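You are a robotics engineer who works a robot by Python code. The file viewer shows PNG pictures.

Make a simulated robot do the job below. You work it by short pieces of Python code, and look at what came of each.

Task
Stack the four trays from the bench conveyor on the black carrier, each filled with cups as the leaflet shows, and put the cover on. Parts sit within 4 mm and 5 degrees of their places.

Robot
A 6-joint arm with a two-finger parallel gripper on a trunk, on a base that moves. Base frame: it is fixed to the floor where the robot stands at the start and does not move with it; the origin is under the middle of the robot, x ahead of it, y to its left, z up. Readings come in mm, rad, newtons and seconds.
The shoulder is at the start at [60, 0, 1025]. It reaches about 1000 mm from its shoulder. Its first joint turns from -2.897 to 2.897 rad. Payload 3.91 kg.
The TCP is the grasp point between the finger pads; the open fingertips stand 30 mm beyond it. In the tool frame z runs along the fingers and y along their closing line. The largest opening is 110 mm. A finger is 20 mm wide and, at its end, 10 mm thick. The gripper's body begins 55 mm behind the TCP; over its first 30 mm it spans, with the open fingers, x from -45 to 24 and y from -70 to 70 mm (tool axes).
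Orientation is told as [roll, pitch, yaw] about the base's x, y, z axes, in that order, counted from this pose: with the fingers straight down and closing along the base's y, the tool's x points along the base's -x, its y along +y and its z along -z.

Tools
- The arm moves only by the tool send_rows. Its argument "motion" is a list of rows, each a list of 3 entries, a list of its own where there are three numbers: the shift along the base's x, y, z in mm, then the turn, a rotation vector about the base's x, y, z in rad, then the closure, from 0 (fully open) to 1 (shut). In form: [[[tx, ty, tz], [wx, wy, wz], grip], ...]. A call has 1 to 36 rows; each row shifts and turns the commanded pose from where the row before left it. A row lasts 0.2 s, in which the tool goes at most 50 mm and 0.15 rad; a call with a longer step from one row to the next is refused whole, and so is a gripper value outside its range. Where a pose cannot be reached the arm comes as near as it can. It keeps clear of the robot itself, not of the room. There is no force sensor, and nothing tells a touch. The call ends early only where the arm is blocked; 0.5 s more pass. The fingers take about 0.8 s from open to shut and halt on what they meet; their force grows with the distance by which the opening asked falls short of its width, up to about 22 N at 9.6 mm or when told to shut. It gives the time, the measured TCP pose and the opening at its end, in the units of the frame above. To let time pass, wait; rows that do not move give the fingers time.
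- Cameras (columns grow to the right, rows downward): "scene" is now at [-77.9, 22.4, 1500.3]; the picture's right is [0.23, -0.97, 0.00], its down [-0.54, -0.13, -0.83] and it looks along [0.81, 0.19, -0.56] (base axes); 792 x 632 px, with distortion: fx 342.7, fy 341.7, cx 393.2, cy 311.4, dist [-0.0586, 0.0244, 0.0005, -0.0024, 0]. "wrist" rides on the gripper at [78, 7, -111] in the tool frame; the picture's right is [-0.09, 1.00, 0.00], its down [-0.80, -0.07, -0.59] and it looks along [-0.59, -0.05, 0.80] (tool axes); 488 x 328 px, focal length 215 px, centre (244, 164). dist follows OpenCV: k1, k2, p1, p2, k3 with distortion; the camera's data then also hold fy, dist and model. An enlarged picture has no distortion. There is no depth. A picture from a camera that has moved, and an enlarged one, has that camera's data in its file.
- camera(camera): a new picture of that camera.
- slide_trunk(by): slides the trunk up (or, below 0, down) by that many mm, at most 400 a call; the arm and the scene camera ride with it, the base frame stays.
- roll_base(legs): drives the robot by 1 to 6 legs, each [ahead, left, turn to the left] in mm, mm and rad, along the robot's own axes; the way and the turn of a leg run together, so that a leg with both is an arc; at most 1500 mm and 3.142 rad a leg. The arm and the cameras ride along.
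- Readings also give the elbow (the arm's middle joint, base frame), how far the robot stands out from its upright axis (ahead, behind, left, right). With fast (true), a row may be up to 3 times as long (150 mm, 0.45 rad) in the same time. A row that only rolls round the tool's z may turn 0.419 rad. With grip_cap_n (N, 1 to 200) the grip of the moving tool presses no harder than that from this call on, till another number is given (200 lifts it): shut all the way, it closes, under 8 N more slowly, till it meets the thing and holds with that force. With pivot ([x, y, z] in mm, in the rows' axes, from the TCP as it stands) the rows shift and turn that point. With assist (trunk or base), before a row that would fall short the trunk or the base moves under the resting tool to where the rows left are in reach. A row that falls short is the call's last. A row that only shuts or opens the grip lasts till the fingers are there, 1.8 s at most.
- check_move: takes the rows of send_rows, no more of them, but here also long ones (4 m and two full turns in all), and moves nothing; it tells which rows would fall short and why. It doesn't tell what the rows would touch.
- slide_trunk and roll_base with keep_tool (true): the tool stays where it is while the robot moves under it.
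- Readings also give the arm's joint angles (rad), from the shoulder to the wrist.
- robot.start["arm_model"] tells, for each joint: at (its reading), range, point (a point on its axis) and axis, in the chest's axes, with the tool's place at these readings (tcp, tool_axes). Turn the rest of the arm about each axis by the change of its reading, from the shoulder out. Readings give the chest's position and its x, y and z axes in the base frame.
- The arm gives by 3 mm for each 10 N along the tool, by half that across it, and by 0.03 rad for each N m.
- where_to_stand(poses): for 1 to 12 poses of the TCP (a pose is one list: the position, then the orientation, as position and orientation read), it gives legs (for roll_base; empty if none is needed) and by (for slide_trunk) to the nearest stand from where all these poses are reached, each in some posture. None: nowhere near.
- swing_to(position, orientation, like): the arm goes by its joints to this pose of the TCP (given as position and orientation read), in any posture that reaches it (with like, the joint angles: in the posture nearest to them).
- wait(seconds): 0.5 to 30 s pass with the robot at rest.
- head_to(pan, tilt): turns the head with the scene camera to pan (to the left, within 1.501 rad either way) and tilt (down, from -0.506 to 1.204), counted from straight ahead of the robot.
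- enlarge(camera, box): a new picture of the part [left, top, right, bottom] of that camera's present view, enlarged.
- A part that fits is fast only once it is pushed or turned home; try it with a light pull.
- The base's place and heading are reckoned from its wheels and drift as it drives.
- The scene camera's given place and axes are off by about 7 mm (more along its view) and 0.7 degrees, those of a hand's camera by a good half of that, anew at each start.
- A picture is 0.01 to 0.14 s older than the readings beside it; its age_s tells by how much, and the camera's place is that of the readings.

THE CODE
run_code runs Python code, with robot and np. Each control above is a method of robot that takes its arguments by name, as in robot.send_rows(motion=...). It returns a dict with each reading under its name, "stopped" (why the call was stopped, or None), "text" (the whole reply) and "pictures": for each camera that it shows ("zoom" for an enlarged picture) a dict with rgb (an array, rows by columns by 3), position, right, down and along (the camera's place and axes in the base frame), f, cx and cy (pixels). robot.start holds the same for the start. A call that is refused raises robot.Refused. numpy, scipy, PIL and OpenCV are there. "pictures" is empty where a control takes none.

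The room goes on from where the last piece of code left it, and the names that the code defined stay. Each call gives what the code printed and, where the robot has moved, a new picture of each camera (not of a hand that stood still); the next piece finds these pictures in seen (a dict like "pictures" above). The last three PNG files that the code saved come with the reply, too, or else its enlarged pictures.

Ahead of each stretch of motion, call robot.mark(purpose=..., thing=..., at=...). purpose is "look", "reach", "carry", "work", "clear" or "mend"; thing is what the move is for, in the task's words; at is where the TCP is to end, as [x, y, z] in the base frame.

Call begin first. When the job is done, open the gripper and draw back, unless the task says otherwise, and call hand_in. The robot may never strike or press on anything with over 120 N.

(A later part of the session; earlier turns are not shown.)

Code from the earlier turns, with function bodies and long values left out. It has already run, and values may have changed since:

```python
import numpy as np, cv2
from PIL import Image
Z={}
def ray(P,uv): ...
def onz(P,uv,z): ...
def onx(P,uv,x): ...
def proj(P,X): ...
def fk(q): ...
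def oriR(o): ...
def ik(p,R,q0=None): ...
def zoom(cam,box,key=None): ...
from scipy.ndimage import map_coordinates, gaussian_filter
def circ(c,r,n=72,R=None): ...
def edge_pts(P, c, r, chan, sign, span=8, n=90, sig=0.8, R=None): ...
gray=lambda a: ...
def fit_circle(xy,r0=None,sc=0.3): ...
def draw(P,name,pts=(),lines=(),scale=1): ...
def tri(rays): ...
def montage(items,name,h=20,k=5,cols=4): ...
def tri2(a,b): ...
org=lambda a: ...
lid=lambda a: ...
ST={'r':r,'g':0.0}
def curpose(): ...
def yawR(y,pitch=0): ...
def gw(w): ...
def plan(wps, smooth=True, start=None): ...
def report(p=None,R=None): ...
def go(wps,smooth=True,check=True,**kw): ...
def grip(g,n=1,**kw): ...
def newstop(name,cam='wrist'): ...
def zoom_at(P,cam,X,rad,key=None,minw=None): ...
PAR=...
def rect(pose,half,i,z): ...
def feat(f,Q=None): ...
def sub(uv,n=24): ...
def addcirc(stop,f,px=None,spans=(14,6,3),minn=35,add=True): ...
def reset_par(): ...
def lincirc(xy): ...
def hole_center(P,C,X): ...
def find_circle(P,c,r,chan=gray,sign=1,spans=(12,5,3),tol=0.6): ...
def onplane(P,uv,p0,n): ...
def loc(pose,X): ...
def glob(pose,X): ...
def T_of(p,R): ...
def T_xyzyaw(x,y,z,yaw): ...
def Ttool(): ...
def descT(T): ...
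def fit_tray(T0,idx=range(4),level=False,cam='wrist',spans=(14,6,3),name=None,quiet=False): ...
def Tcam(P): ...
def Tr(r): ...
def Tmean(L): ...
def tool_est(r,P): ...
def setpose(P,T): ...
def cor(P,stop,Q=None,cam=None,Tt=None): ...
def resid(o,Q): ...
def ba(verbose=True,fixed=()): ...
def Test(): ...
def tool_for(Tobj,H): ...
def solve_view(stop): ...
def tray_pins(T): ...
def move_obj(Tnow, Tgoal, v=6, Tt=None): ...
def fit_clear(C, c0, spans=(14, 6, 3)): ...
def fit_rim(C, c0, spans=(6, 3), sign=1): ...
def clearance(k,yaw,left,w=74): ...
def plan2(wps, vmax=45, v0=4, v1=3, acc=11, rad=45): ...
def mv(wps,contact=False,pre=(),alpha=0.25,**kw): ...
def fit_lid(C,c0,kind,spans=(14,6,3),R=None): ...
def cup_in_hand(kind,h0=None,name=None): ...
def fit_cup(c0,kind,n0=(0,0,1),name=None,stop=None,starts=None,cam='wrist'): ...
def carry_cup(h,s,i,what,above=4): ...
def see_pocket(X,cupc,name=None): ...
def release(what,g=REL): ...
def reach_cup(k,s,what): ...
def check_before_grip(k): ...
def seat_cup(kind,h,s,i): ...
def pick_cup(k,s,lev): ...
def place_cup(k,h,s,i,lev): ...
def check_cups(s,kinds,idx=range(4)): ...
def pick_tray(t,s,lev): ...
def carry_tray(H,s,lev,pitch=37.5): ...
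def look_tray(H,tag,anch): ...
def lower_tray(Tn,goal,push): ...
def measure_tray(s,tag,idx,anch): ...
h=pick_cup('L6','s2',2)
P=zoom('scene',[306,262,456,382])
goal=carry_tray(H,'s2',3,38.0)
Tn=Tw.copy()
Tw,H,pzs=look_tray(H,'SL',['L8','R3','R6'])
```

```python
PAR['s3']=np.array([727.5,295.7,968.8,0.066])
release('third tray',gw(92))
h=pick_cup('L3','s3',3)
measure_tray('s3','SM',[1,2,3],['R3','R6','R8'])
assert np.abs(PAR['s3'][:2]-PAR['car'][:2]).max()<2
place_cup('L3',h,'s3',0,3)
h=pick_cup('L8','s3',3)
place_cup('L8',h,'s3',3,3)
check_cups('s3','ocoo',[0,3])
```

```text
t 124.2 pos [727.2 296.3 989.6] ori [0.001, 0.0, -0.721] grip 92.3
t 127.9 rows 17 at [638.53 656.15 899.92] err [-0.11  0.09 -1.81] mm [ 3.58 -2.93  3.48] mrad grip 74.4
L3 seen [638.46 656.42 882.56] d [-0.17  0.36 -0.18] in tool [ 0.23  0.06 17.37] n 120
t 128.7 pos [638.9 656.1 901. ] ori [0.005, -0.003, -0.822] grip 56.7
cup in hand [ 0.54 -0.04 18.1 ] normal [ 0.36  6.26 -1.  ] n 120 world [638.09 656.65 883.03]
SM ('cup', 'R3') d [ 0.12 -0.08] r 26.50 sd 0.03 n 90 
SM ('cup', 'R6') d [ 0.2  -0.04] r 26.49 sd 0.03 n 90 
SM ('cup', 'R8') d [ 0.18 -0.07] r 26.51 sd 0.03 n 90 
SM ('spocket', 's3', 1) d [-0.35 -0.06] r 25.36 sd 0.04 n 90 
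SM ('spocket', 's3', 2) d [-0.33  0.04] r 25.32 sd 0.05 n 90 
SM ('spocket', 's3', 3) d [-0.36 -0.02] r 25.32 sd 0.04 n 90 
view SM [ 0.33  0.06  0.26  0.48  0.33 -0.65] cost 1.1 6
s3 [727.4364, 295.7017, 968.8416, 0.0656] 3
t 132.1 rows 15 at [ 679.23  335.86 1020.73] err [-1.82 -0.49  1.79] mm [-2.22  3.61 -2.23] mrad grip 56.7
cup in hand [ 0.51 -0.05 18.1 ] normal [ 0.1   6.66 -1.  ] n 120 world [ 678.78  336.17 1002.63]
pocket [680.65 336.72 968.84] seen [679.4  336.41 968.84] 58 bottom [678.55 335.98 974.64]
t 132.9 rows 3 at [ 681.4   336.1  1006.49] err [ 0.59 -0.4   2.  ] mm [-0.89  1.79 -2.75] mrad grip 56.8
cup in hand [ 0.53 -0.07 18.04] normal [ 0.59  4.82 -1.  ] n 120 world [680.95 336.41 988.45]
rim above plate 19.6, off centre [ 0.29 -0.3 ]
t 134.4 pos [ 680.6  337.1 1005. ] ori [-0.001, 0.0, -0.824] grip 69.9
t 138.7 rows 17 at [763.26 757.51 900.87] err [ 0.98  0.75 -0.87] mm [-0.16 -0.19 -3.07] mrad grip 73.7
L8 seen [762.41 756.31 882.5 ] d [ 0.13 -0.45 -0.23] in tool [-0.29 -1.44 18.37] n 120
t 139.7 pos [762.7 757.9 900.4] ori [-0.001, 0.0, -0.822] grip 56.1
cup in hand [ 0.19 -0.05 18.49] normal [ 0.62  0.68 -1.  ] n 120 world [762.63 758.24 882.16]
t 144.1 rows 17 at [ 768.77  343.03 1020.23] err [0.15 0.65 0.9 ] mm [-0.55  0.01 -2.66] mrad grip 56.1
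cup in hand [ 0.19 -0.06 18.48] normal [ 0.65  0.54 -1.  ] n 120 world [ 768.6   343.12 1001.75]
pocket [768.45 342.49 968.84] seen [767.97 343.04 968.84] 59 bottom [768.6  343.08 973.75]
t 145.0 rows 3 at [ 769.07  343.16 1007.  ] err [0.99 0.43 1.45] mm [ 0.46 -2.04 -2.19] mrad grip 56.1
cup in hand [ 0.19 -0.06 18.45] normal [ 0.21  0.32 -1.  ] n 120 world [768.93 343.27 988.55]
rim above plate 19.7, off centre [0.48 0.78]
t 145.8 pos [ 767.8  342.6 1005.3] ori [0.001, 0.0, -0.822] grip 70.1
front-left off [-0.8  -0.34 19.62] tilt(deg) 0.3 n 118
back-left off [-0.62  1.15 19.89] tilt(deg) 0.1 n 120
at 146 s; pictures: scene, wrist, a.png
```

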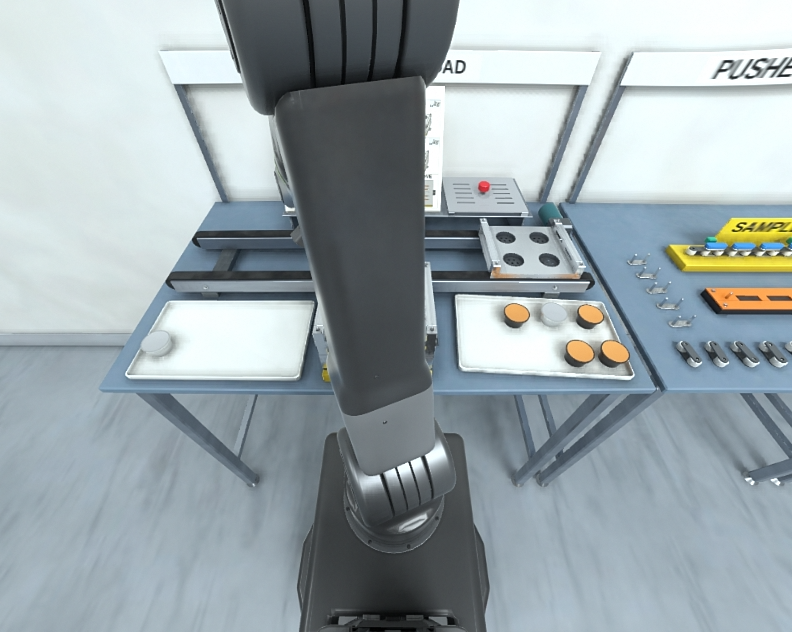

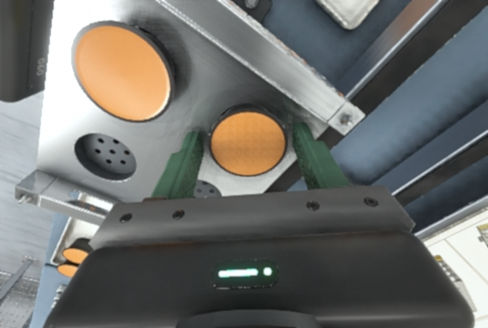

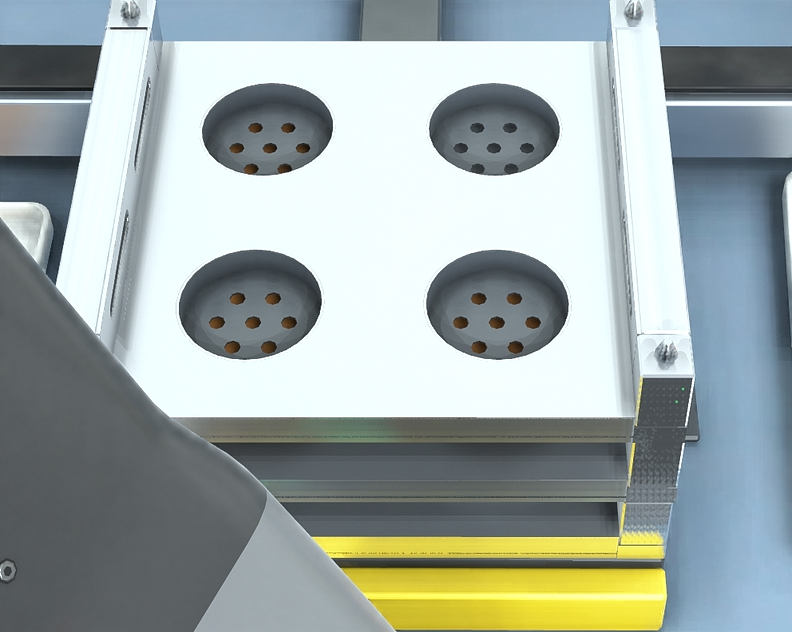

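```python
h=pick_cup('R6','s3',3)
place_cup('R6',h,'s3',2,3)
h=pick_cup('R7','s3',3)
P=zoom('scene',[300,250,460,380]);Image.fromarray(P['rgb']).save('b.png')
place_cup('R7',h,'s3',1,3)
check_cups('s3','ocoo',[1,3])
```

```text
t 150.0 rows 16 at [794.35 -10.21 902.56] err [-0.06 -0.13  0.83] mm [ 2.1   0.72 -4.87] mrad grip 74.5
R6 seen [793.26 -10.04 883.95] d [-1.15  0.05  1.22] in tool [ 0.83 -0.7  18.61] n 120
t 151.2 pos [793.7  -9.9 902.9] ori [0.0, 0.004, -0.816] grip 57.0
cup in hand [ 0.49 -0.05 18.9 ] normal [ 4.04  3.1  -1.  ] n 120 world [793.51  -9.   883.63]
t 155.2 rows 14 at [ 774.74  254.28 1018.4 ] err [ 0.15 -0.08 -1.34] mm [0.96 0.29 5.03] mrad grip 57.0
cup in hand [ 0.47 -0.05 18.87] normal [ 3.72  3.34 -1.  ] n 120 world [774.38 254.61 999.52]
pocket [774.22 254.69 968.84] seen [774.24 255.14 968.84] 54 bottom [774.37 254.5  971.52]
t 156.1 rows 2 at [ 773.85  255.14 1008.01] err [-0.7   0.17  0.38] mm [ 1.24 -0.25  4.88] mrad grip 57.0
cup in hand [ 0.48 -0.05 18.86] normal [ 3.36  3.24 -1.  ] n 120 world [773.49 255.48 989.15]
rim above plate 20.3, off centre [-0.73  0.79]
t 156.9 pos [ 774.1  255.3 1008.6] ori [0.0, 0.003, -0.816] grip 70.4
t 161.2 rows 16 at [801.33 -96.27 901.83] err [-1.34  0.6   0.1 ] mm [ 5.06  2.91 -2.11] mrad grip 74.2
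R7 seen [802.25 -96.79 881.55] d [-0.42  0.09 -1.18] in tool [-1.12  0.3  20.28] n 104
t 162.4 pos [801.3 -97.6 902.5] ori [-0.002, 0.007, -0.823] grip 56.9
cup in hand [-0.51 -0.07 20.41] normal [ 6.02  2.68 -1.  ] n 100 world [801.73 -97.31 882.29]
t 166.8 rows 16 at [ 685.76  249.01 1023.25] err [-0.36 -0.33  2.  ] mm [-0.28  1.1   2.41] mrad grip 56.9
cup in hand [-0.53 -0.07 20.39] normal [ 5.29  1.26 -1.  ] n 109 world [ 686.05  248.56 1002.86]
pocket [686.43 248.92 968.84] seen [686.41 249.11 968.84] 60 bottom [686.1  248.42 974.86]
t 167.7 rows 3 at [ 684.79  249.44 1008.22] err [-1.43 -0.39  1.59] mm [-0.91  2.06  1.48] mrad grip 56.9
cup in hand [-0.53 -0.09 20.25] normal [-1.73  0.78 -1.  ] n 112 world [685.04 248.97 987.97]
rim above plate 19.1, off centre [-1.39  0.06]
t 168.5 pos [ 686.2  249.3 1006.7] ori [-0.002, 0.001, -0.818] grip 69.8
front-right off [-0.59 -0.06 19.85] tilt(deg) 0.1 n 114
back-left off [ 0.21  0.77 20.12] tilt(deg) 0.0 n 120
at 169 s; pictures: scene, wrist, b.png
```

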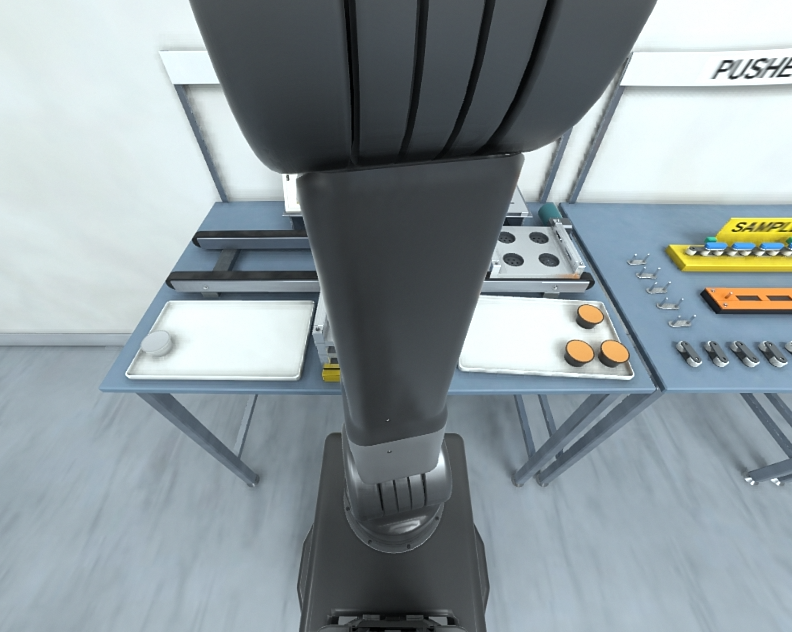

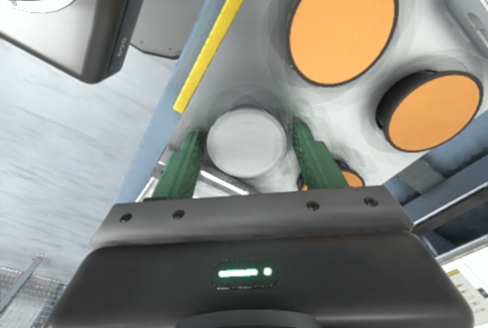

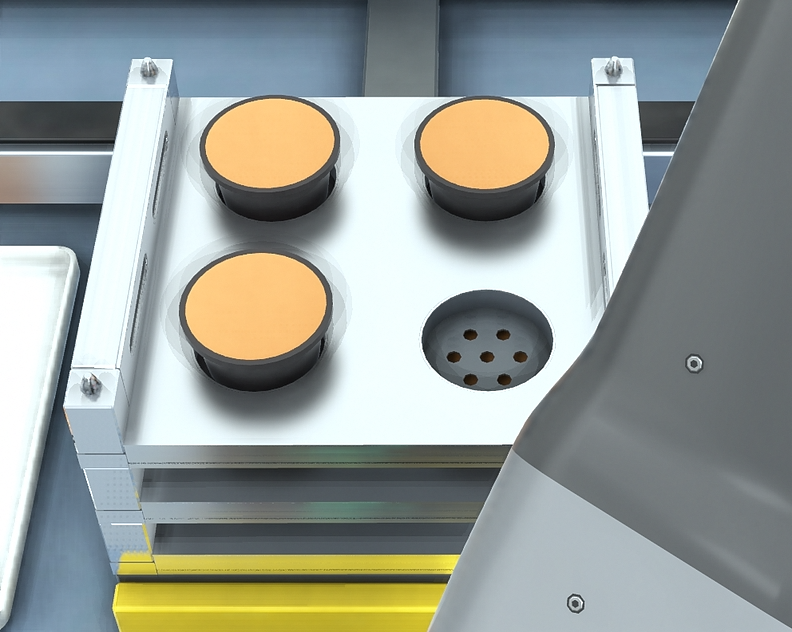

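```python
H=pick_tray('t4','s3',4)
P=zoom('scene',[300,250,460,380]);Image.fromarray(P['rgb']).save('b.png')
goal=carry_tray(H,'s3',4,38.0);print('goal',descT(goal))
Tw,H,pzs=look_tray(H,'SN',['R3','R4','R8'])
```

```text
t 173.0 rows 17 at [977.41 -56.69 945.38] err [ 0.2  -1.24  0.28] mm [ 3.77 -2.33 -1.08] mrad grip 95.2
tray p [976.93 -55.9  922.78] rpy(mrad) [ 0.24  2.16 63.42] n 224 / 256 sd 0.043
before grip p [ 0.87  0.18 22.6 ] rpy(mrad) [3138.21   -4.73 2355.21]
t 174.2 pos [977.7 -55.6 945.5] ori [0.007, 0.004, -0.723] grip 73.2
tray p [977.39 -55.42 922.23] rpy(mrad) [ 1.75  1.45 62.61] n 197 / 228 sd 0.049
in hand p [-0.37 -0.01 22.56] rpy(mrad) [3136.6    -2.88 2356.37]
t 179.4 rows 21 at [ 728.51  295.77 1040.73] err [ 1.4  -0.06 -1.67] mm [-1.13  2.25 -3.89] mrad grip 73.2
goal p [ 727.44  295.7  1006.84] rpy(mrad) [ 0.    0.   65.64]
tray p [ 728.8   295.57 1018.16] rpy(mrad) [-1.47  1.37 61.53] n 199 / 223 sd 0.045
in hand p [-0.41 -0.04 22.57] rpy(mrad) [3136.11   -1.94 2356.59]
SN ('cup', 'R3') d [ 0.18 -0.14] r 26.50 sd 0.03 n 90 
SN ('cup', 'R4') d [ 0.15 -0.13] r 26.50 sd 0.03 n 90 
SN ('cup', 'R8') d [ 0.24 -0.13] r 26.52 sd 0.03 n 90 
view SN [ 0.03  0.02 -0.06  0.05  0.15 -0.04] cost 0.1 3
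at 179 s; pictures: scene, wrist, b.png, m.png, a.png
```

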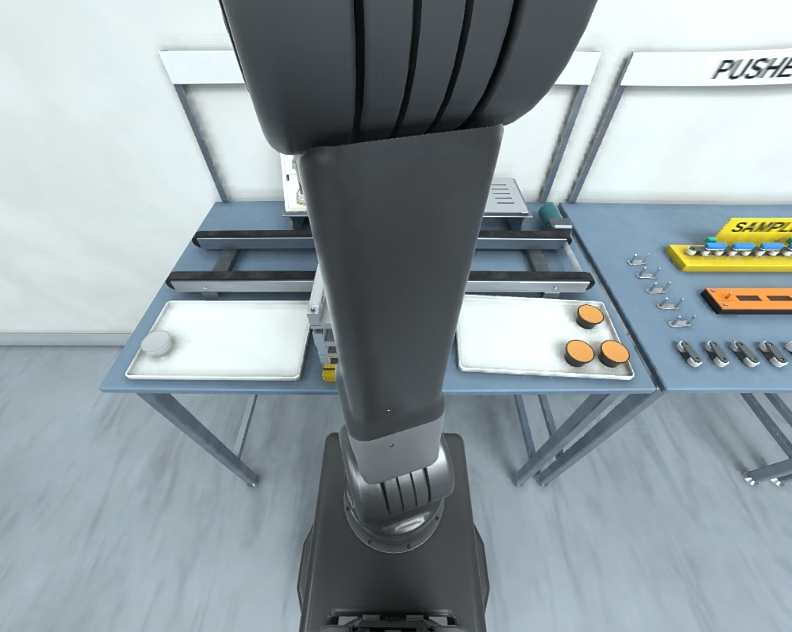

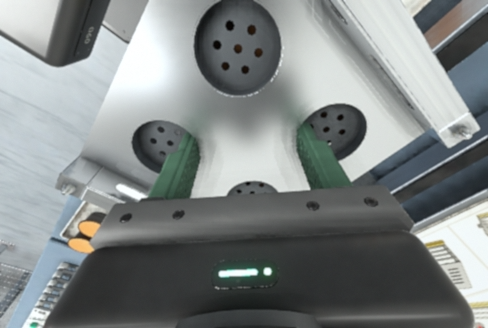

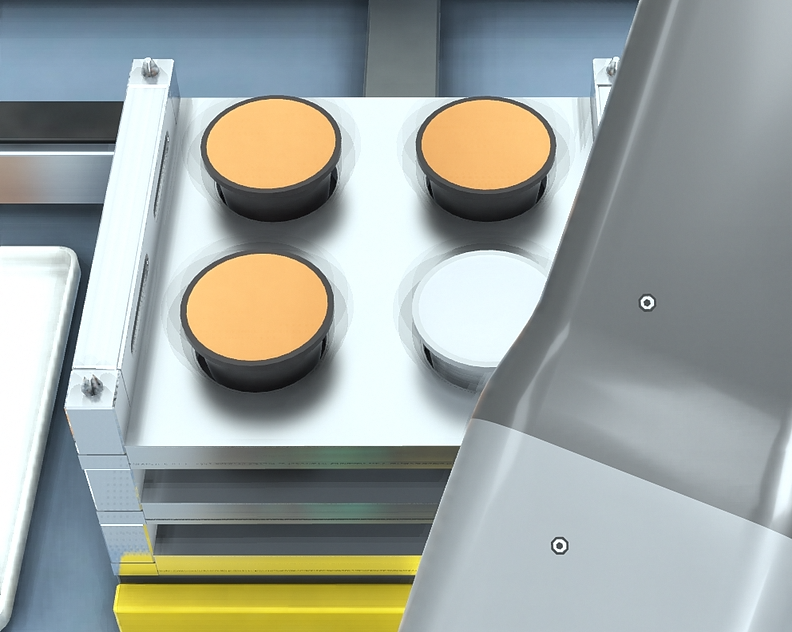

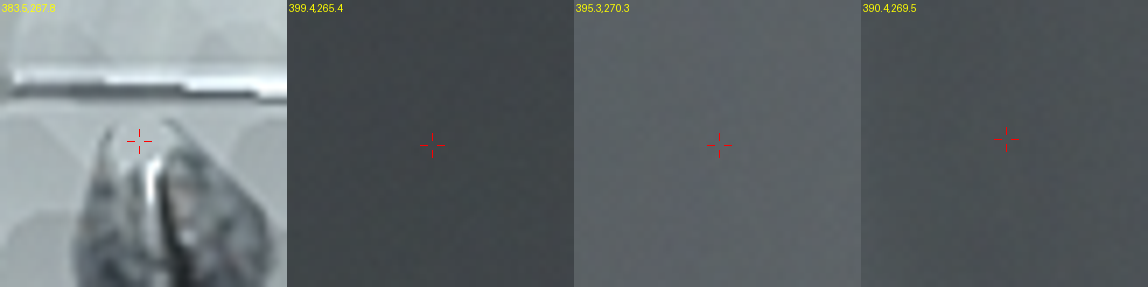

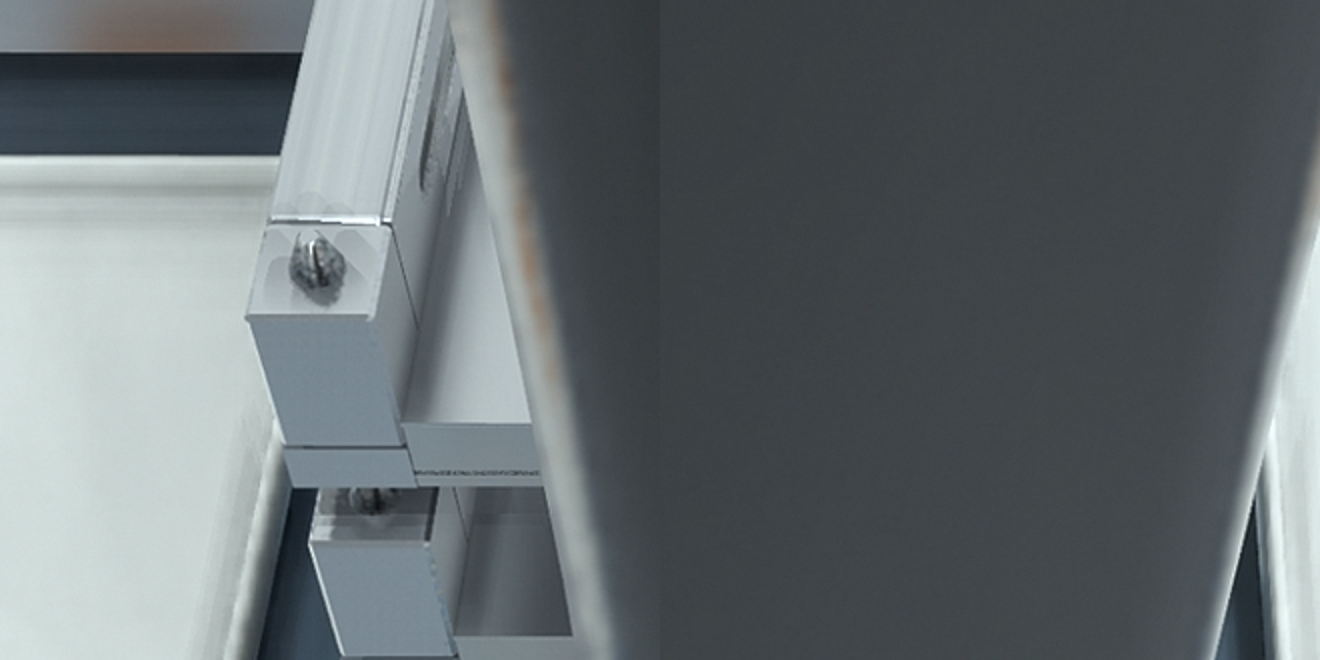

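```python
Tn=Tw.copy();Tn[:3,3]+=[-0.4,0,0.55]
lower_tray(Tn,goal,1.3)
Tw,H,pzs=look_tray(H,'SO',['R3','R4','R8'])
```

```text
shift [ -0.99   0.1  -13.17] turn [ 1.09 -0.89  2.88]
t 180.3 rows 3 at [ 725.95  295.71 1029.18] err [-0.51 -0.21  0.36] mm [-0.57  1.42  0.19] mrad grip 73.3
tray p [ 726.3   295.53 1006.67] rpy(mrad) [ 0.21  0.73 67.71] n 199 / 222 sd 0.045
in hand p [-0.44 -0.02 22.51] rpy(mrad) [3136.5    -2.54 2356.4 ]
SO ('cup', 'R3') d [ 0.05 -0.12] r 26.50 sd 0.03 n 90 
SO ('cup', 'R4') d [ 0.02 -0.11] r 26.49 sd 0.04 n 90 
SO ('cup', 'R8') d [ 0.12 -0.11] r 26.51 sd 0.04 n 90 
view SO [ 0.08  0.02 -0.06  0.03  0.1   0.  ] cost 0.1 3
at 180 s; pictures: scene, wrist, m.png, a.png
```

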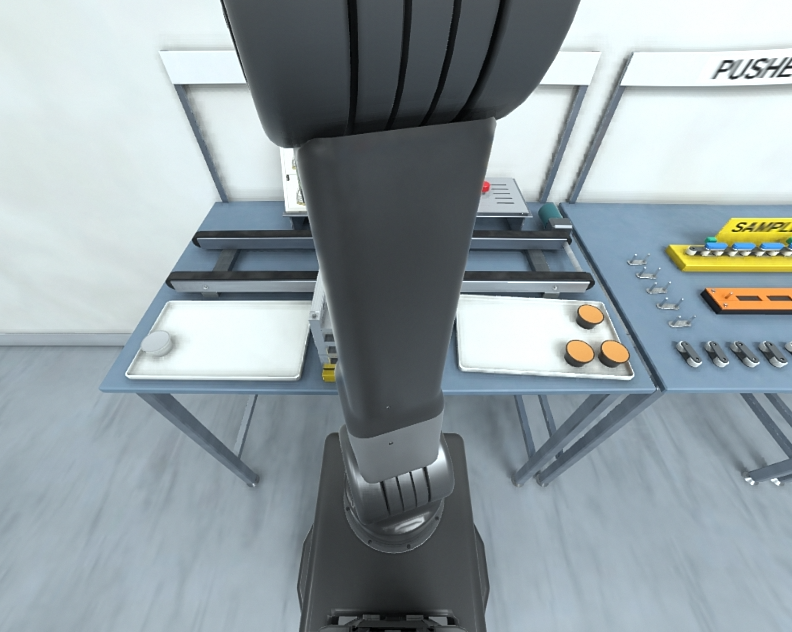

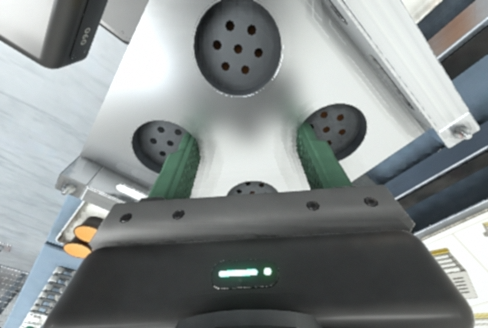

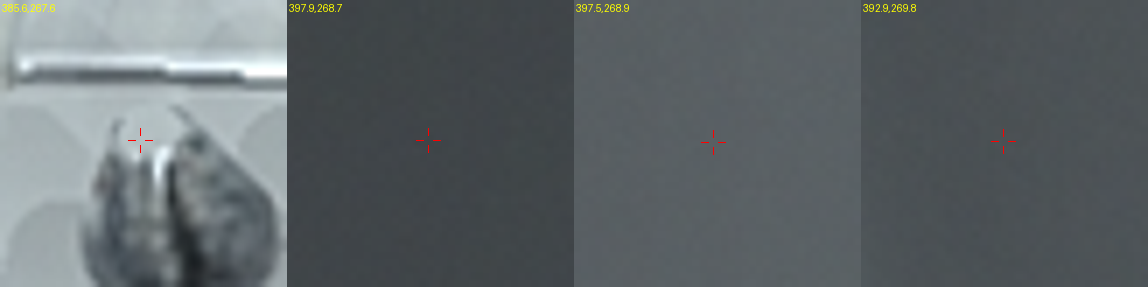

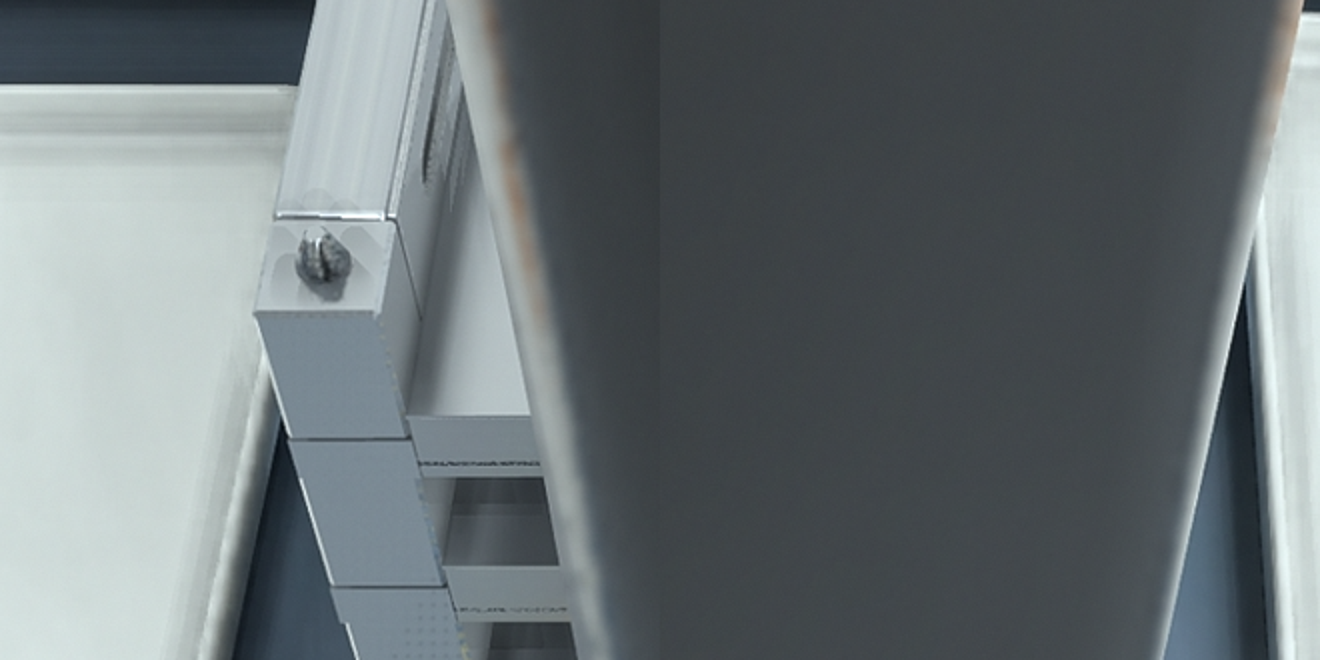

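```python
PAR['s4']=np.array([727.0,295.5,1006.8,0.066])
release('fourth tray',gw(92))
h=pick_cup('L4','s4',4)
measure_tray('s4','SP',[0,1,2,3],['R3','R4','R8'])
assert np.abs(PAR['s4'][:2]-PAR['car'][:2]).max()<2
place_cup('L4',h,'s4',3,4)
h=pick_cup('R3','s4',4)
place_cup('R3',h,'s4',0,4)
```

```text
t 181.1 pos [ 724.7  295.8 1028.5] ori [0.004, 0.001, -0.718] grip 92.3
t 185.7 rows 19 at [663.61 766.12 902.05] err [-0.94  1.63  0.32] mm [-0.55 -2.78  2.61] mrad grip 73.8
L4 seen [664.12 764.54 882.55] d [-0.43  0.05 -0.19] in tool [-1.45 -0.75 19.51] n 110
t 186.5 pos [664.9 766.5 902.5] ori [0.002, -0.003, -0.816] grip 56.9
cup in hand [-1.12 -0.07 19.79] normal [-4.78  1.16 -1.  ] n 95 world [664.78 765.18 882.64]
SP ('cup', 'R3') d [ 0.12 -0.07] r 26.50 sd 0.03 n 90 
SP ('cup', 'R4') d [ 0.11 -0.07] r 26.50 sd 0.04 n 90 
SP ('cup', 'R8') d [ 0.2  -0.05] r 26.51 sd 0.03 n 90 
SP ('spocket', 's4', 0) d [-0.46 -0.42] r 25.34 sd 0.04 n 90 
SP ('spocket', 's4', 1) d [-0.26 -0.37] r 25.35 sd 0.04 n 90 
SP ('spocket', 's4', 2) d [-0.4  -0.22] r 25.34 sd 0.04 n 90 
SP ('spocket', 's4', 3) d [-0.61 -0.27] r 25.34 sd 0.05 n 90 
view SP [-0.03  0.39  0.49  0.37  0.09 -0.71] cost 1.6 7
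s4 [726.9664, 295.4794, 1006.8335, 0.067] 4
t 191.3 rows 18 at [ 767.    342.68 1057.41] err [-0.2  -0.52 -1.2 ] mm [-1.34 -3.07  3.44] mrad grip 56.9
cup in hand [-1.11 -0.07 19.7 ] normal [-5.82  3.5  -1.  ] n 108 world [ 767.77  341.79 1037.72]
pocket [ 767.91  342.32 1006.83] seen [ 767.03  342.18 1006.83] 59 bottom [ 767.67  341.8  1009.72]
t 192.2 rows 3 at [ 766.73  343.55 1046.33] err [ 0.29  0.29 -0.  ] mm [-1.34 -0.26  2.3 ] mrad grip 56.9
cup in hand [-1.13 -0.07 19.72] normal [-5.57  3.21 -1.  ] n 110 world [ 767.47  342.65 1026.61]
rim above plate 19.8, off centre [-0.44  0.32]
t 193.0 pos [ 767.3  343.2 1047. ] ori [0.0, -0.003, -0.816] grip 69.9
t 197.7 rows 19 at [ 698.22 -125.54  902.63] err [0.46 0.13 0.89] mm [-0.86 -2.9   4.07] mrad grip 73.9
R3 seen [ 698.06 -125.46  882.71] d [ 0.3   0.21 -0.02] in tool [ 0.22 -0.09 19.92] n 120
t 198.5 pos [ 697.3 -124.7  902.5] ori [0.002, -0.001, -0.816] grip 56.4
cup in hand [ 0.49 -0.05 19.22] normal [-0.42  4.51 -1.  ] n 120 world [ 697.06 -124.71  883.24]
t 203.2 rows 19 at [ 680.41  336.66 1058.63] err [-0.08  0.55  0.58] mm [-0.29 -2.7   2.75] mrad grip 56.4
cup in hand [ 0.42 -0.05 19.18] normal [-0.7   4.24 -1.  ] n 120 world [ 680.14  336.93 1039.45]
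pocket [ 680.13  336.43 1006.83] seen [ 679.35  337.14 1006.83] 59 bottom [ 680.12  336.85 1011.45]
t 204.2 rows 3 at [ 679.88  336.52 1046.03] err [ 0.2  -0.21  1.55] mm [-0.08 -3.12  2.47] mrad grip 56.4
cup in hand [ 0.41 -0.05 19.16] normal [-2.45  3.63 -1.  ] n 120 world [ 679.63  336.78 1026.87]
rim above plate 20.0, off centre [-0.49  0.35]
t 205.0 pos [ 679.9  336.4 1046.4] ori [0.002, -0.003, -0.816] grip 69.8
at 205 s; pictures: scene, wrist, a.png
```

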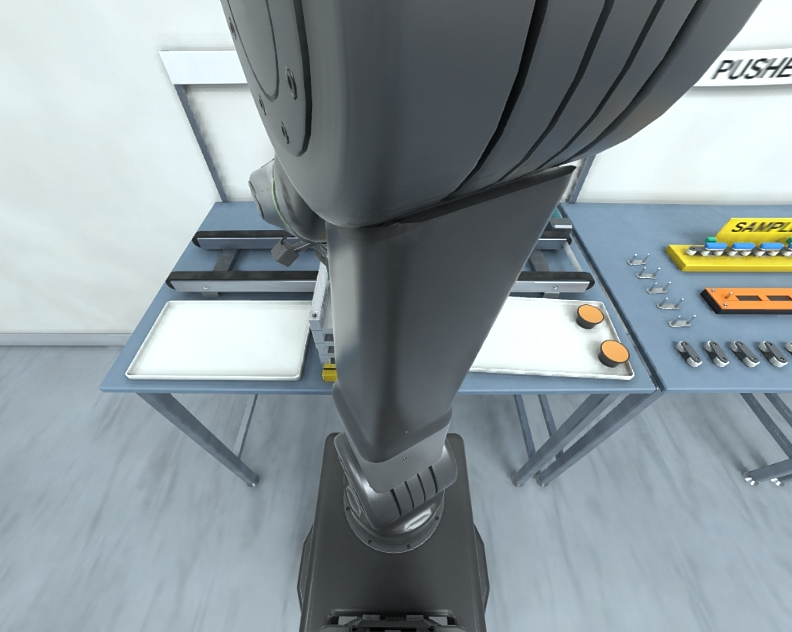

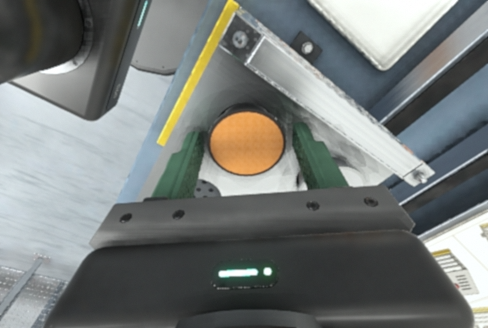

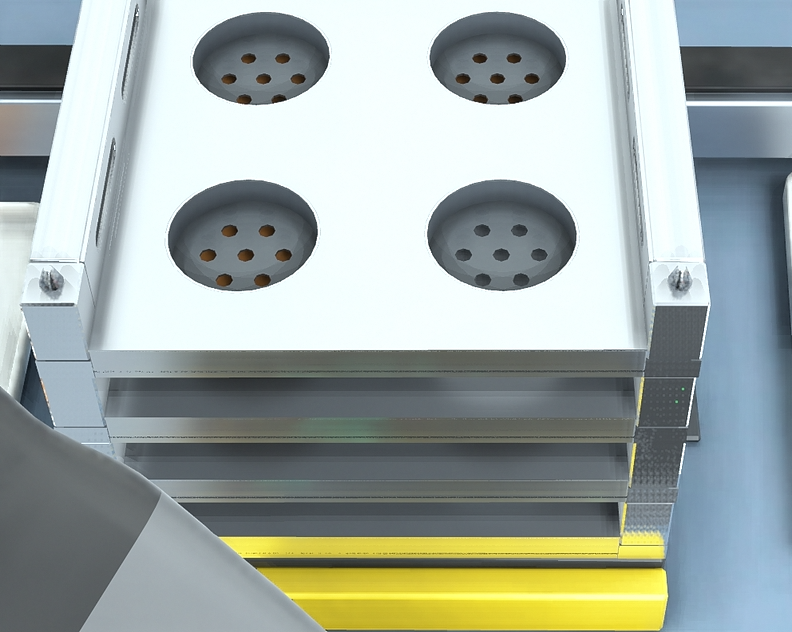

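```python
PAR['s4'][:2]+=[-0.5,-0.15]
h=pick_cup('R4','s4',4)
place_cup('R4',h,'s4',1,4)
h=pick_cup('R8','s4',4)
P=zoom('scene',[295,240,465,380]);Image.fromarray(P['rgb']).save('b.png')
place_cup('R8',h,'s4',2,4)
check_cups('s4','oooc',[1,2,3])
```

```text
t 210.0 rows 20 at [ 701.95 -201.14  901.93] err [ 0.57 -1.03  0.2 ] mm [ 0.24 -0.07  1.5 ] mrad grip 73.6
R4 seen [ 700.82 -199.87  882.8 ] d [-0.56  0.24  0.07] in tool [ 1.7   0.04 19.13] n 120
t 211.1 pos [ 704.  -200.6  901.1] ori [0.0, 0.002, -0.818] grip 57.0
cup in hand [ 1.93 -0.06 18.24] normal [ 1.16  1.01 -1.  ] n 120 world [ 702.49 -199.34  883.15]
t 215.7 rows 18 at [ 686.44  247.35 1055.75] err [-0.44  0.24 -1.33] mm [1.38 0.21 1.78] mrad grip 57.0
cup in hand [ 1.87 -0.05 18.21] normal [ 0.99  0.98 -1.  ] n 120 world [ 685.12  248.71 1037.54]
pocket [ 685.52  248.49 1006.83] seen [ 685.09  248.93 1006.83] 52 bottom [ 685.11  248.71 1009.54]
t 216.6 rows 2 at [ 685.54  246.94 1045.17] err [-1.05 -0.53  0.23] mm [-0.53  0.74  1.55] mrad grip 57.0
cup in hand [ 1.88 -0.05 18.22] normal [ 2.    1.27 -1.  ] n 120 world [ 684.2   248.27 1026.95]
rim above plate 20.1, off centre [-1.32 -0.21]
t 217.3 pos [ 685.1  247.6 1045.2] ori [0.0, 0.0, -0.818] grip 69.9
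t 222.0 rows 18 at [ 802.87 -179.06  902.07] err [0.54 0.83 0.34] mm [ 1.22 -0.06  1.73] mrad grip 74.0
R8 seen [ 801.77 -178.98  883.21] d [-0.57  0.91  0.48] in tool [ 0.8  -0.77 18.86] n 120
t 222.8 pos [ 802.9 -178.3  902.7] ori [0.001, 0.002, -0.818] grip 57.1
cup in hand [ 0.52 -0.04 18.99] normal [ 3.16  5.   -1.  ] n 120 world [ 802.33 -178.47  883.17]
t 227.5 rows 18 at [ 774.75  253.38 1057.04] err [ 1.06 -0.65 -0.78] mm [2.41 0.84 2.5 ] mrad grip 57.1
cup in hand [ 0.49 -0.04 18.95] normal [ 2.9   5.13 -1.  ] n 120 world [ 774.36  253.76 1038.09]
pocket [ 773.31  254.38 1006.83] seen [ 773.39  254.25 1006.83] 58 bottom [ 774.29  253.67 1010.09]
t 228.9 rows 3 at [ 773.73  254.66 1045.69] err [0.3  0.43 0.42] mm [1.2  0.27 1.76] mrad grip 57.1
cup in hand [ 0.49 -0.04 18.95] normal [ 2.22  4.93 -1.  ] n 120 world [ 773.36  255.02 1026.74]
rim above plate 19.9, off centre [0.05 0.64]
t 229.8 pos [ 772.5  253.6 1044.9] ori [0.003, 0.002, -0.826] grip 69.8
front-right off [-0.19 -0.83 19.32] tilt(deg) 0.2 n 114
back-right off [ 0.3  -0.05 19.63] tilt(deg) 0.1 n 120
back-left off [ 0.27  1.04 19.31] tilt(deg) 0.1 n 76
at 230 s; pictures: scene, wrist, b.png
```

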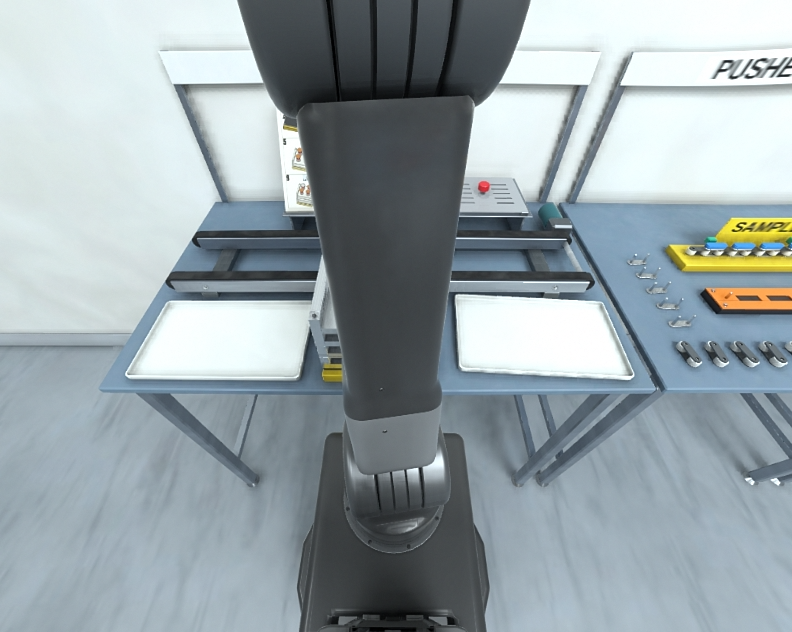

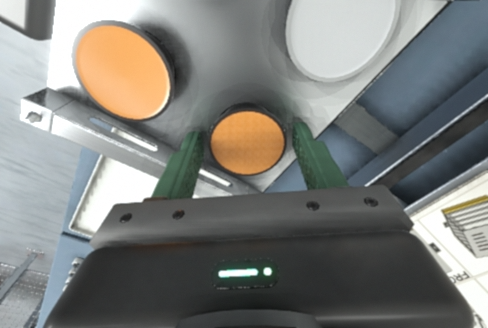

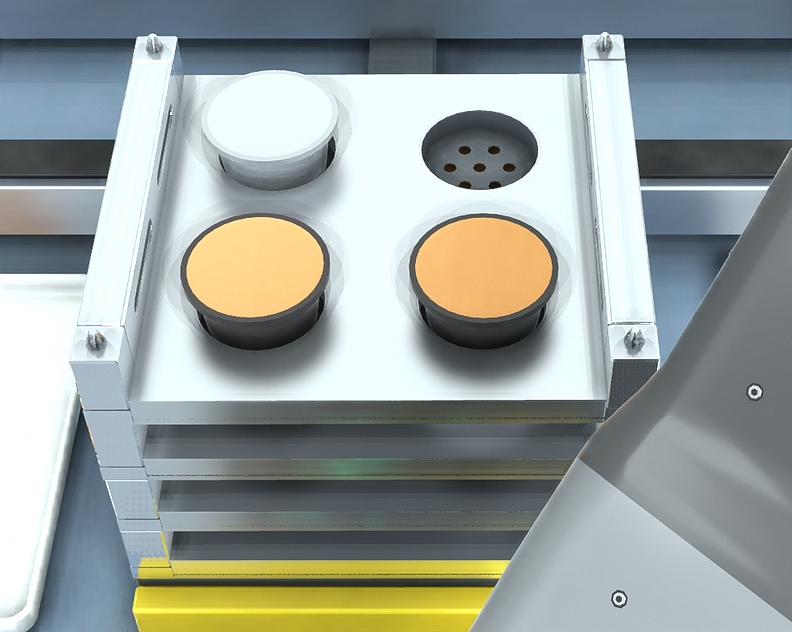

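```python
C=cor(Z['cov'],'S1')
def line_pts(C,A,B,sign,span=6,n=40,chan=gray,t0=0.1,t1=0.9,inside=None):
    im=gaussian_filter(chan(C['rgb'].astype(float)),0.8);H_,W_=im.shape
    X=np.array(A)+np.linspace(t0,t1,n)[:,None]*(np.array(B)-A);uv=proj(C,X)
    t=uv[-1]-uv[0];t/=np.linalg.norm(t);nr=np.array([t[1],-t[0]])
    if inside is not None and (uv.mean(0)-proj(C,inside))@nr<0: nr=-nr
    s=np.arange(-span,span+.01,.25);out=[];st=[]
    for p in uv:
        q=p+s[:,None]*nr
        if q.min()<1 or q[:,0].max()>W_-2 or q[:,1].max()>H_-2: continue
        g=np.gradient(gaussian_filter(map_coordinates(im,[q[:,1],q[:,0]],order=1),2));g=np.abs(g) if sign==0 else sign*g
        i=np.argmax(g)
        if 0<i<len(s)-1: out.append(q[i]);st.append(g[i])
    return np.array(out),np.array(st)
for z in (945,950,955,960):
    X=onz(C,[[172,376.5],[644,376.5],[548,173],[134,176]],z);print(z,X[:,:2].ravel(),np.linalg.norm(X[0]-X[1]),np.linalg.norm(X[1]-X[2]),X.mean(0))
im=Image.fromarray(Z['cov']['rgb'])
im.crop((320,180,450,290)).resize((1040,880),Image.BICUBIC).save('a.png')
M=Image.new('RGB',(1200,900))
for j,b in enumerate([(150,350,250,425),(580,350,680,425),(105,150,205,225),(500,150,600,225)]): M.paste(im.crop(b).resize((600,450),Image.BICUBIC),((j%2)*600,(j//2)*450))
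M.save('b.png')
```

```text
945 [1092.12  138.65 1106.9   -79.47 1296.41  -66.41 1278.44  150.91] 218.62117197055184 189.95944462375704 [1193.47   35.92  945.  ]
950 [1084.25  139.6  1098.89  -76.42 1286.57  -63.48 1268.77  151.73] 216.50620960839018 188.12175858404268 [1184.62   37.86  950.  ]
955 [1076.38  140.54 1090.88  -73.36 1276.72  -60.56 1259.1   152.55] 214.39124724622852 186.2840725443279 [1175.77   39.79  955.  ]
960 [1068.51  141.48 1082.87  -70.31 1266.88  -57.63 1249.43  153.38] 212.27628488406697 184.44638650461314 [1166.92   41.73  960.  ]
at 230 s; pictures: a.png, b.png
```

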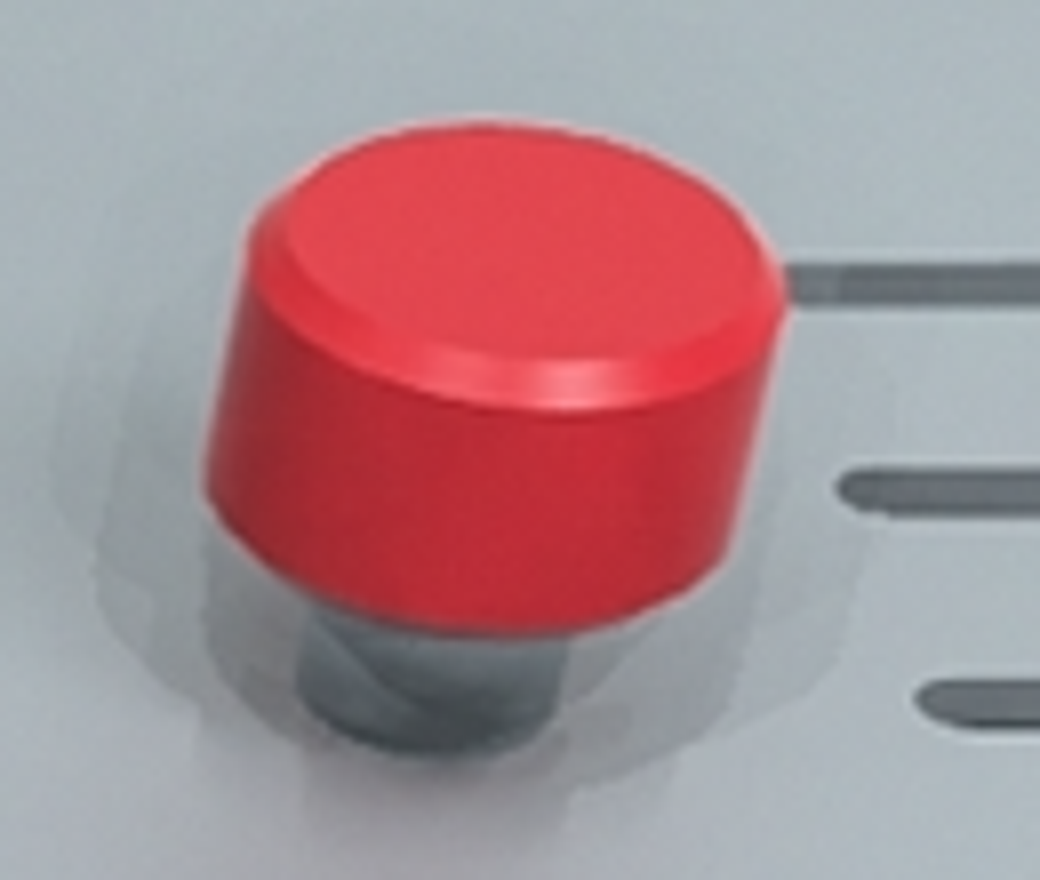

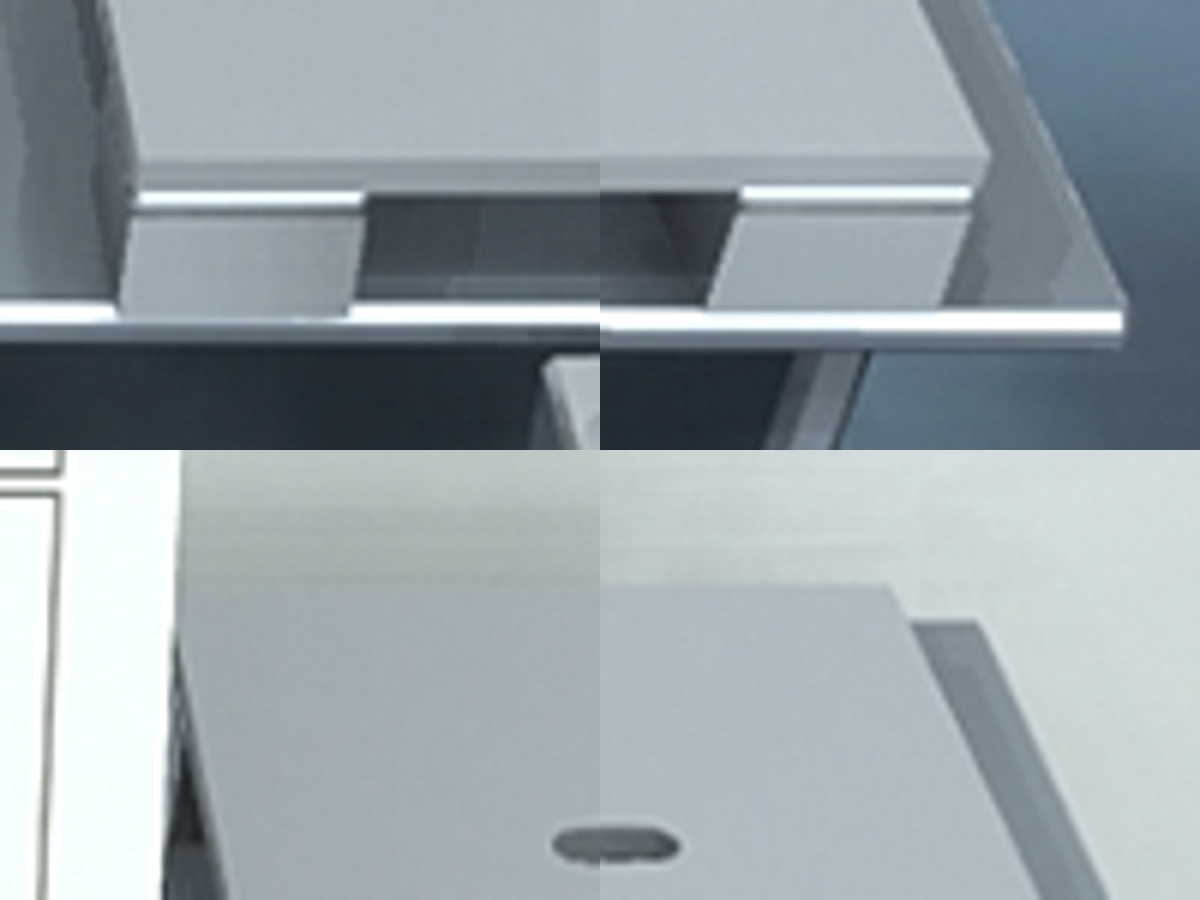

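```python
zc_=950.7
X=onz(C,[[172.6,376.4],[644.5,375.6],[547.9,172.4]],zc_);ctr=(X[0]+X[2])/2;cy=np.arctan2(*(X[0]-X[1])[[1,0]])-np.pi/2;print(X,ctr,cy,np.linalg.norm(X[0]-X[1]),np.linalg.norm(X[1]-X[2]))
cp=np.r_[ctr[:2],cy];n=np.array([np.cos(cy),np.sin(cy),0])
print('front face',loc(cp,onplane(C,[[190,376.4],[190,381.7],[190,402.6],[169,402.6],[208,402.6],[620,401.3]],X[0],n)))
f=lambda p:np.array([320,180])+(np.array(p)+.5)/8-.5
print('knob axis plane',loc(cp,onplane(C,[f((515,241)),f((248,255)),f((788,300)),f((205,485)),f((728,555)),f((428,682)),f((297,672)),f((560,695))],ctr,n)))
slots=[[222,323.5],[328,323.5],[455,323.5],[561,323.5],[197,215.5],[296,215.5],[514,215.5],[209,268],[311,268],[434,268],[537,268],[215,295],[202,241.5]]
print(loc(cp,onz(C,slots,zc_)))
rr=ST['r'];Tch=T_of(rr['chest position'],np.array(rr['chest axes']).T)
def ikw(p,R,dz=0):
    Ti=np.linalg.inv(Tch)@T_of(np.array(p)-[0,0,dz],R);return ik(Ti[:3,3],Ti[:3,:3])
for yaw in (cy,-0.26):
  for pitch in(0,-0.3,-0.4,-0.5):
    R=yawR(yaw,pitch);out=[]
    for tip in ([1184,38,965],[1184,38,1010],[1100,80,1060],[727,295,1065],[727,295,1100]):
        q,e=ikw(np.array(tip)-18*R[:,2],R);out.append((round(e),np.round(q[[1,3,5]],2).tolist()))
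    print(round(yaw,2),pitch,R[:,2],out)
```

```text
[[1083.25  139.45  950.7 ]
 [1098.53  -76.36  950.7 ]
 [1285.82  -63.13  950.7 ]] [1184.54   38.16  950.7 ] 0.07068111572582625 216.35053817201035 187.7622051552136
front face [[ -93.88  100.22  950.68]
 [ -93.88   99.85  947.91]
 [ -93.88   98.39  936.85]
 [ -93.88  108.12  936.87]
 [ -93.88   90.05  936.83]
 [ -93.88 -100.94  937.14]]
knob axis plane [[  0.     0.5  980.96]
 [ -0.    16.28 980.09]
 [ -0.   -16.64 977.18]
 [ -0.    16.02 965.31]
 [ -0.   -16.61 960.69]
 [ -0.    -0.08 952.34]
 [ -0.     8.05 953.02]
 [  0.    -8.33 951.46]]
[[-49.59  79.87 950.7 ]
 [-49.73  29.77 950.7 ]
 [-49.91 -30.27 950.7 ]
 [-50.06 -80.39 950.7 ]
 [ 50.45  79.68 950.7 ]
 [ 50.31  29.61 950.7 ]
 [ 50.01 -80.66 950.7 ]
 [  0.13  79.85 950.7 ]
 [ -0.01  29.96 950.7 ]
 [ -0.18 -30.21 950.7 ]
 [ -0.33 -80.6  950.7 ]
 [-24.48  80.02 950.7 ]
 [ 25.11  80.23 950.7 ]]
0.07 0 [ 0.  0. -1.] [(16, [1.35, 0.03, 1.73]), (25, [1.29, 0.03, 1.77]), (0, [1.0, 0.47, 1.67]), (0, [0.08, 1.83, 1.22]), (0, [0.05, 1.76, 1.33])]
0.07 -0.3 [ 0.29  0.02 -0.96] [(0, [1.15, 0.46, 1.24]), (0, [1.12, 0.38, 1.34]), (0, [0.82, 0.82, 1.21]), (0, [-0.06, 2.02, 0.91]), (0, [-0.11, 1.94, 1.03])]
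0.07 -0.4 [ 0.39  0.03 -0.92] [(0, [1.09, 0.59, 1.08]), (0, [1.06, 0.53, 1.17]), (0, [0.78, 0.92, 1.06]), (0, [-0.11, 2.09, 0.8]), (0, [-0.16, 2.01, 0.93])]
0.07 -0.5 [ 0.48  0.03 -0.88] [(0, [1.04, 0.7, 0.92]), (0, [1.01, 0.65, 1.01]), (0, [0.74, 1.0, 0.92]), (0, [-0.15, 2.17, 0.69]), (0, [-0.2, 2.08, 0.82])]
-0.26 0 [ 0.  0. -1.] [(16, [1.35, 0.03, 1.73]), (25, [1.29, 0.03, 1.77]), (0, [1.0, 0.47, 1.67]), (0, [0.08, 1.83, 1.22]), (0, [0.05, 1.76, 1.33])]
-0.26 -0.3 [ 0.29 -0.08 -0.96] [(0, [1.14, 0.5, 1.2]), (0, [1.11, 0.43, 1.3]), (0, [0.82, 0.85, 1.17]), (0, [-0.04, 2.02, 0.96]), (0, [-0.09, 1.95, 1.08])]
-0.26 -0.4 [ 0.38 -0.1  -0.92] [(0, [1.08, 0.64, 1.02]), (0, [1.05, 0.58, 1.11]), (0, [0.77, 0.96, 1.01]), (0, [-0.08, 2.1, 0.88]), (0, [-0.12, 2.02, 1.0])]
-0.26 -0.5 [ 0.46 -0.12 -0.88] [(0, [1.03, 0.77, 0.84]), (0, [0.99, 0.71, 0.94]), (0, [0.73, 1.06, 0.85]), (0, [-0.1, 2.17, 0.81]), (0, [-0.15, 2.09, 0.94])]
at 230 s; pictures: none, as the robot has not moved
```

```python
Tcov=T_xyzyaw(1184.5,38.0,950.7,0.069)
Rg=yawR(0.069,-0.3)
def knob_tcp(Tc): return Tc[:3,3]+[0,0,20.5]-17*Rg[:,2]
g=knob_tcp(Tcov);print(g,'tip',g+30*Rg[:,2])
robot.mark(purpose="reach",thing="the cover's red knob",at=[float(a) for a in g])
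p=ST['C'][:3,3];R=ST['C'][:3,:3]
mv([(np.r_[p[:2],1092],R,None),([1010,45,1085],yawR(-0.1,-0.24),gw(64)),(g-65*Rg[:,2],Rg,gw(64)),(g-35*Rg[:,2],Rg,gw(64))],rad=40)
```

```text
[1179.49   37.65  987.44] tip [1188.33   38.26  958.78]
t 233.7 rows 17 at [1168.61   35.96 1019.08] err [-0.56 -0.98 -1.8 ] mm [-3.82  2.77 -6.47] mrad grip 64.0
at 234 s; pictures: scene, wrist
```

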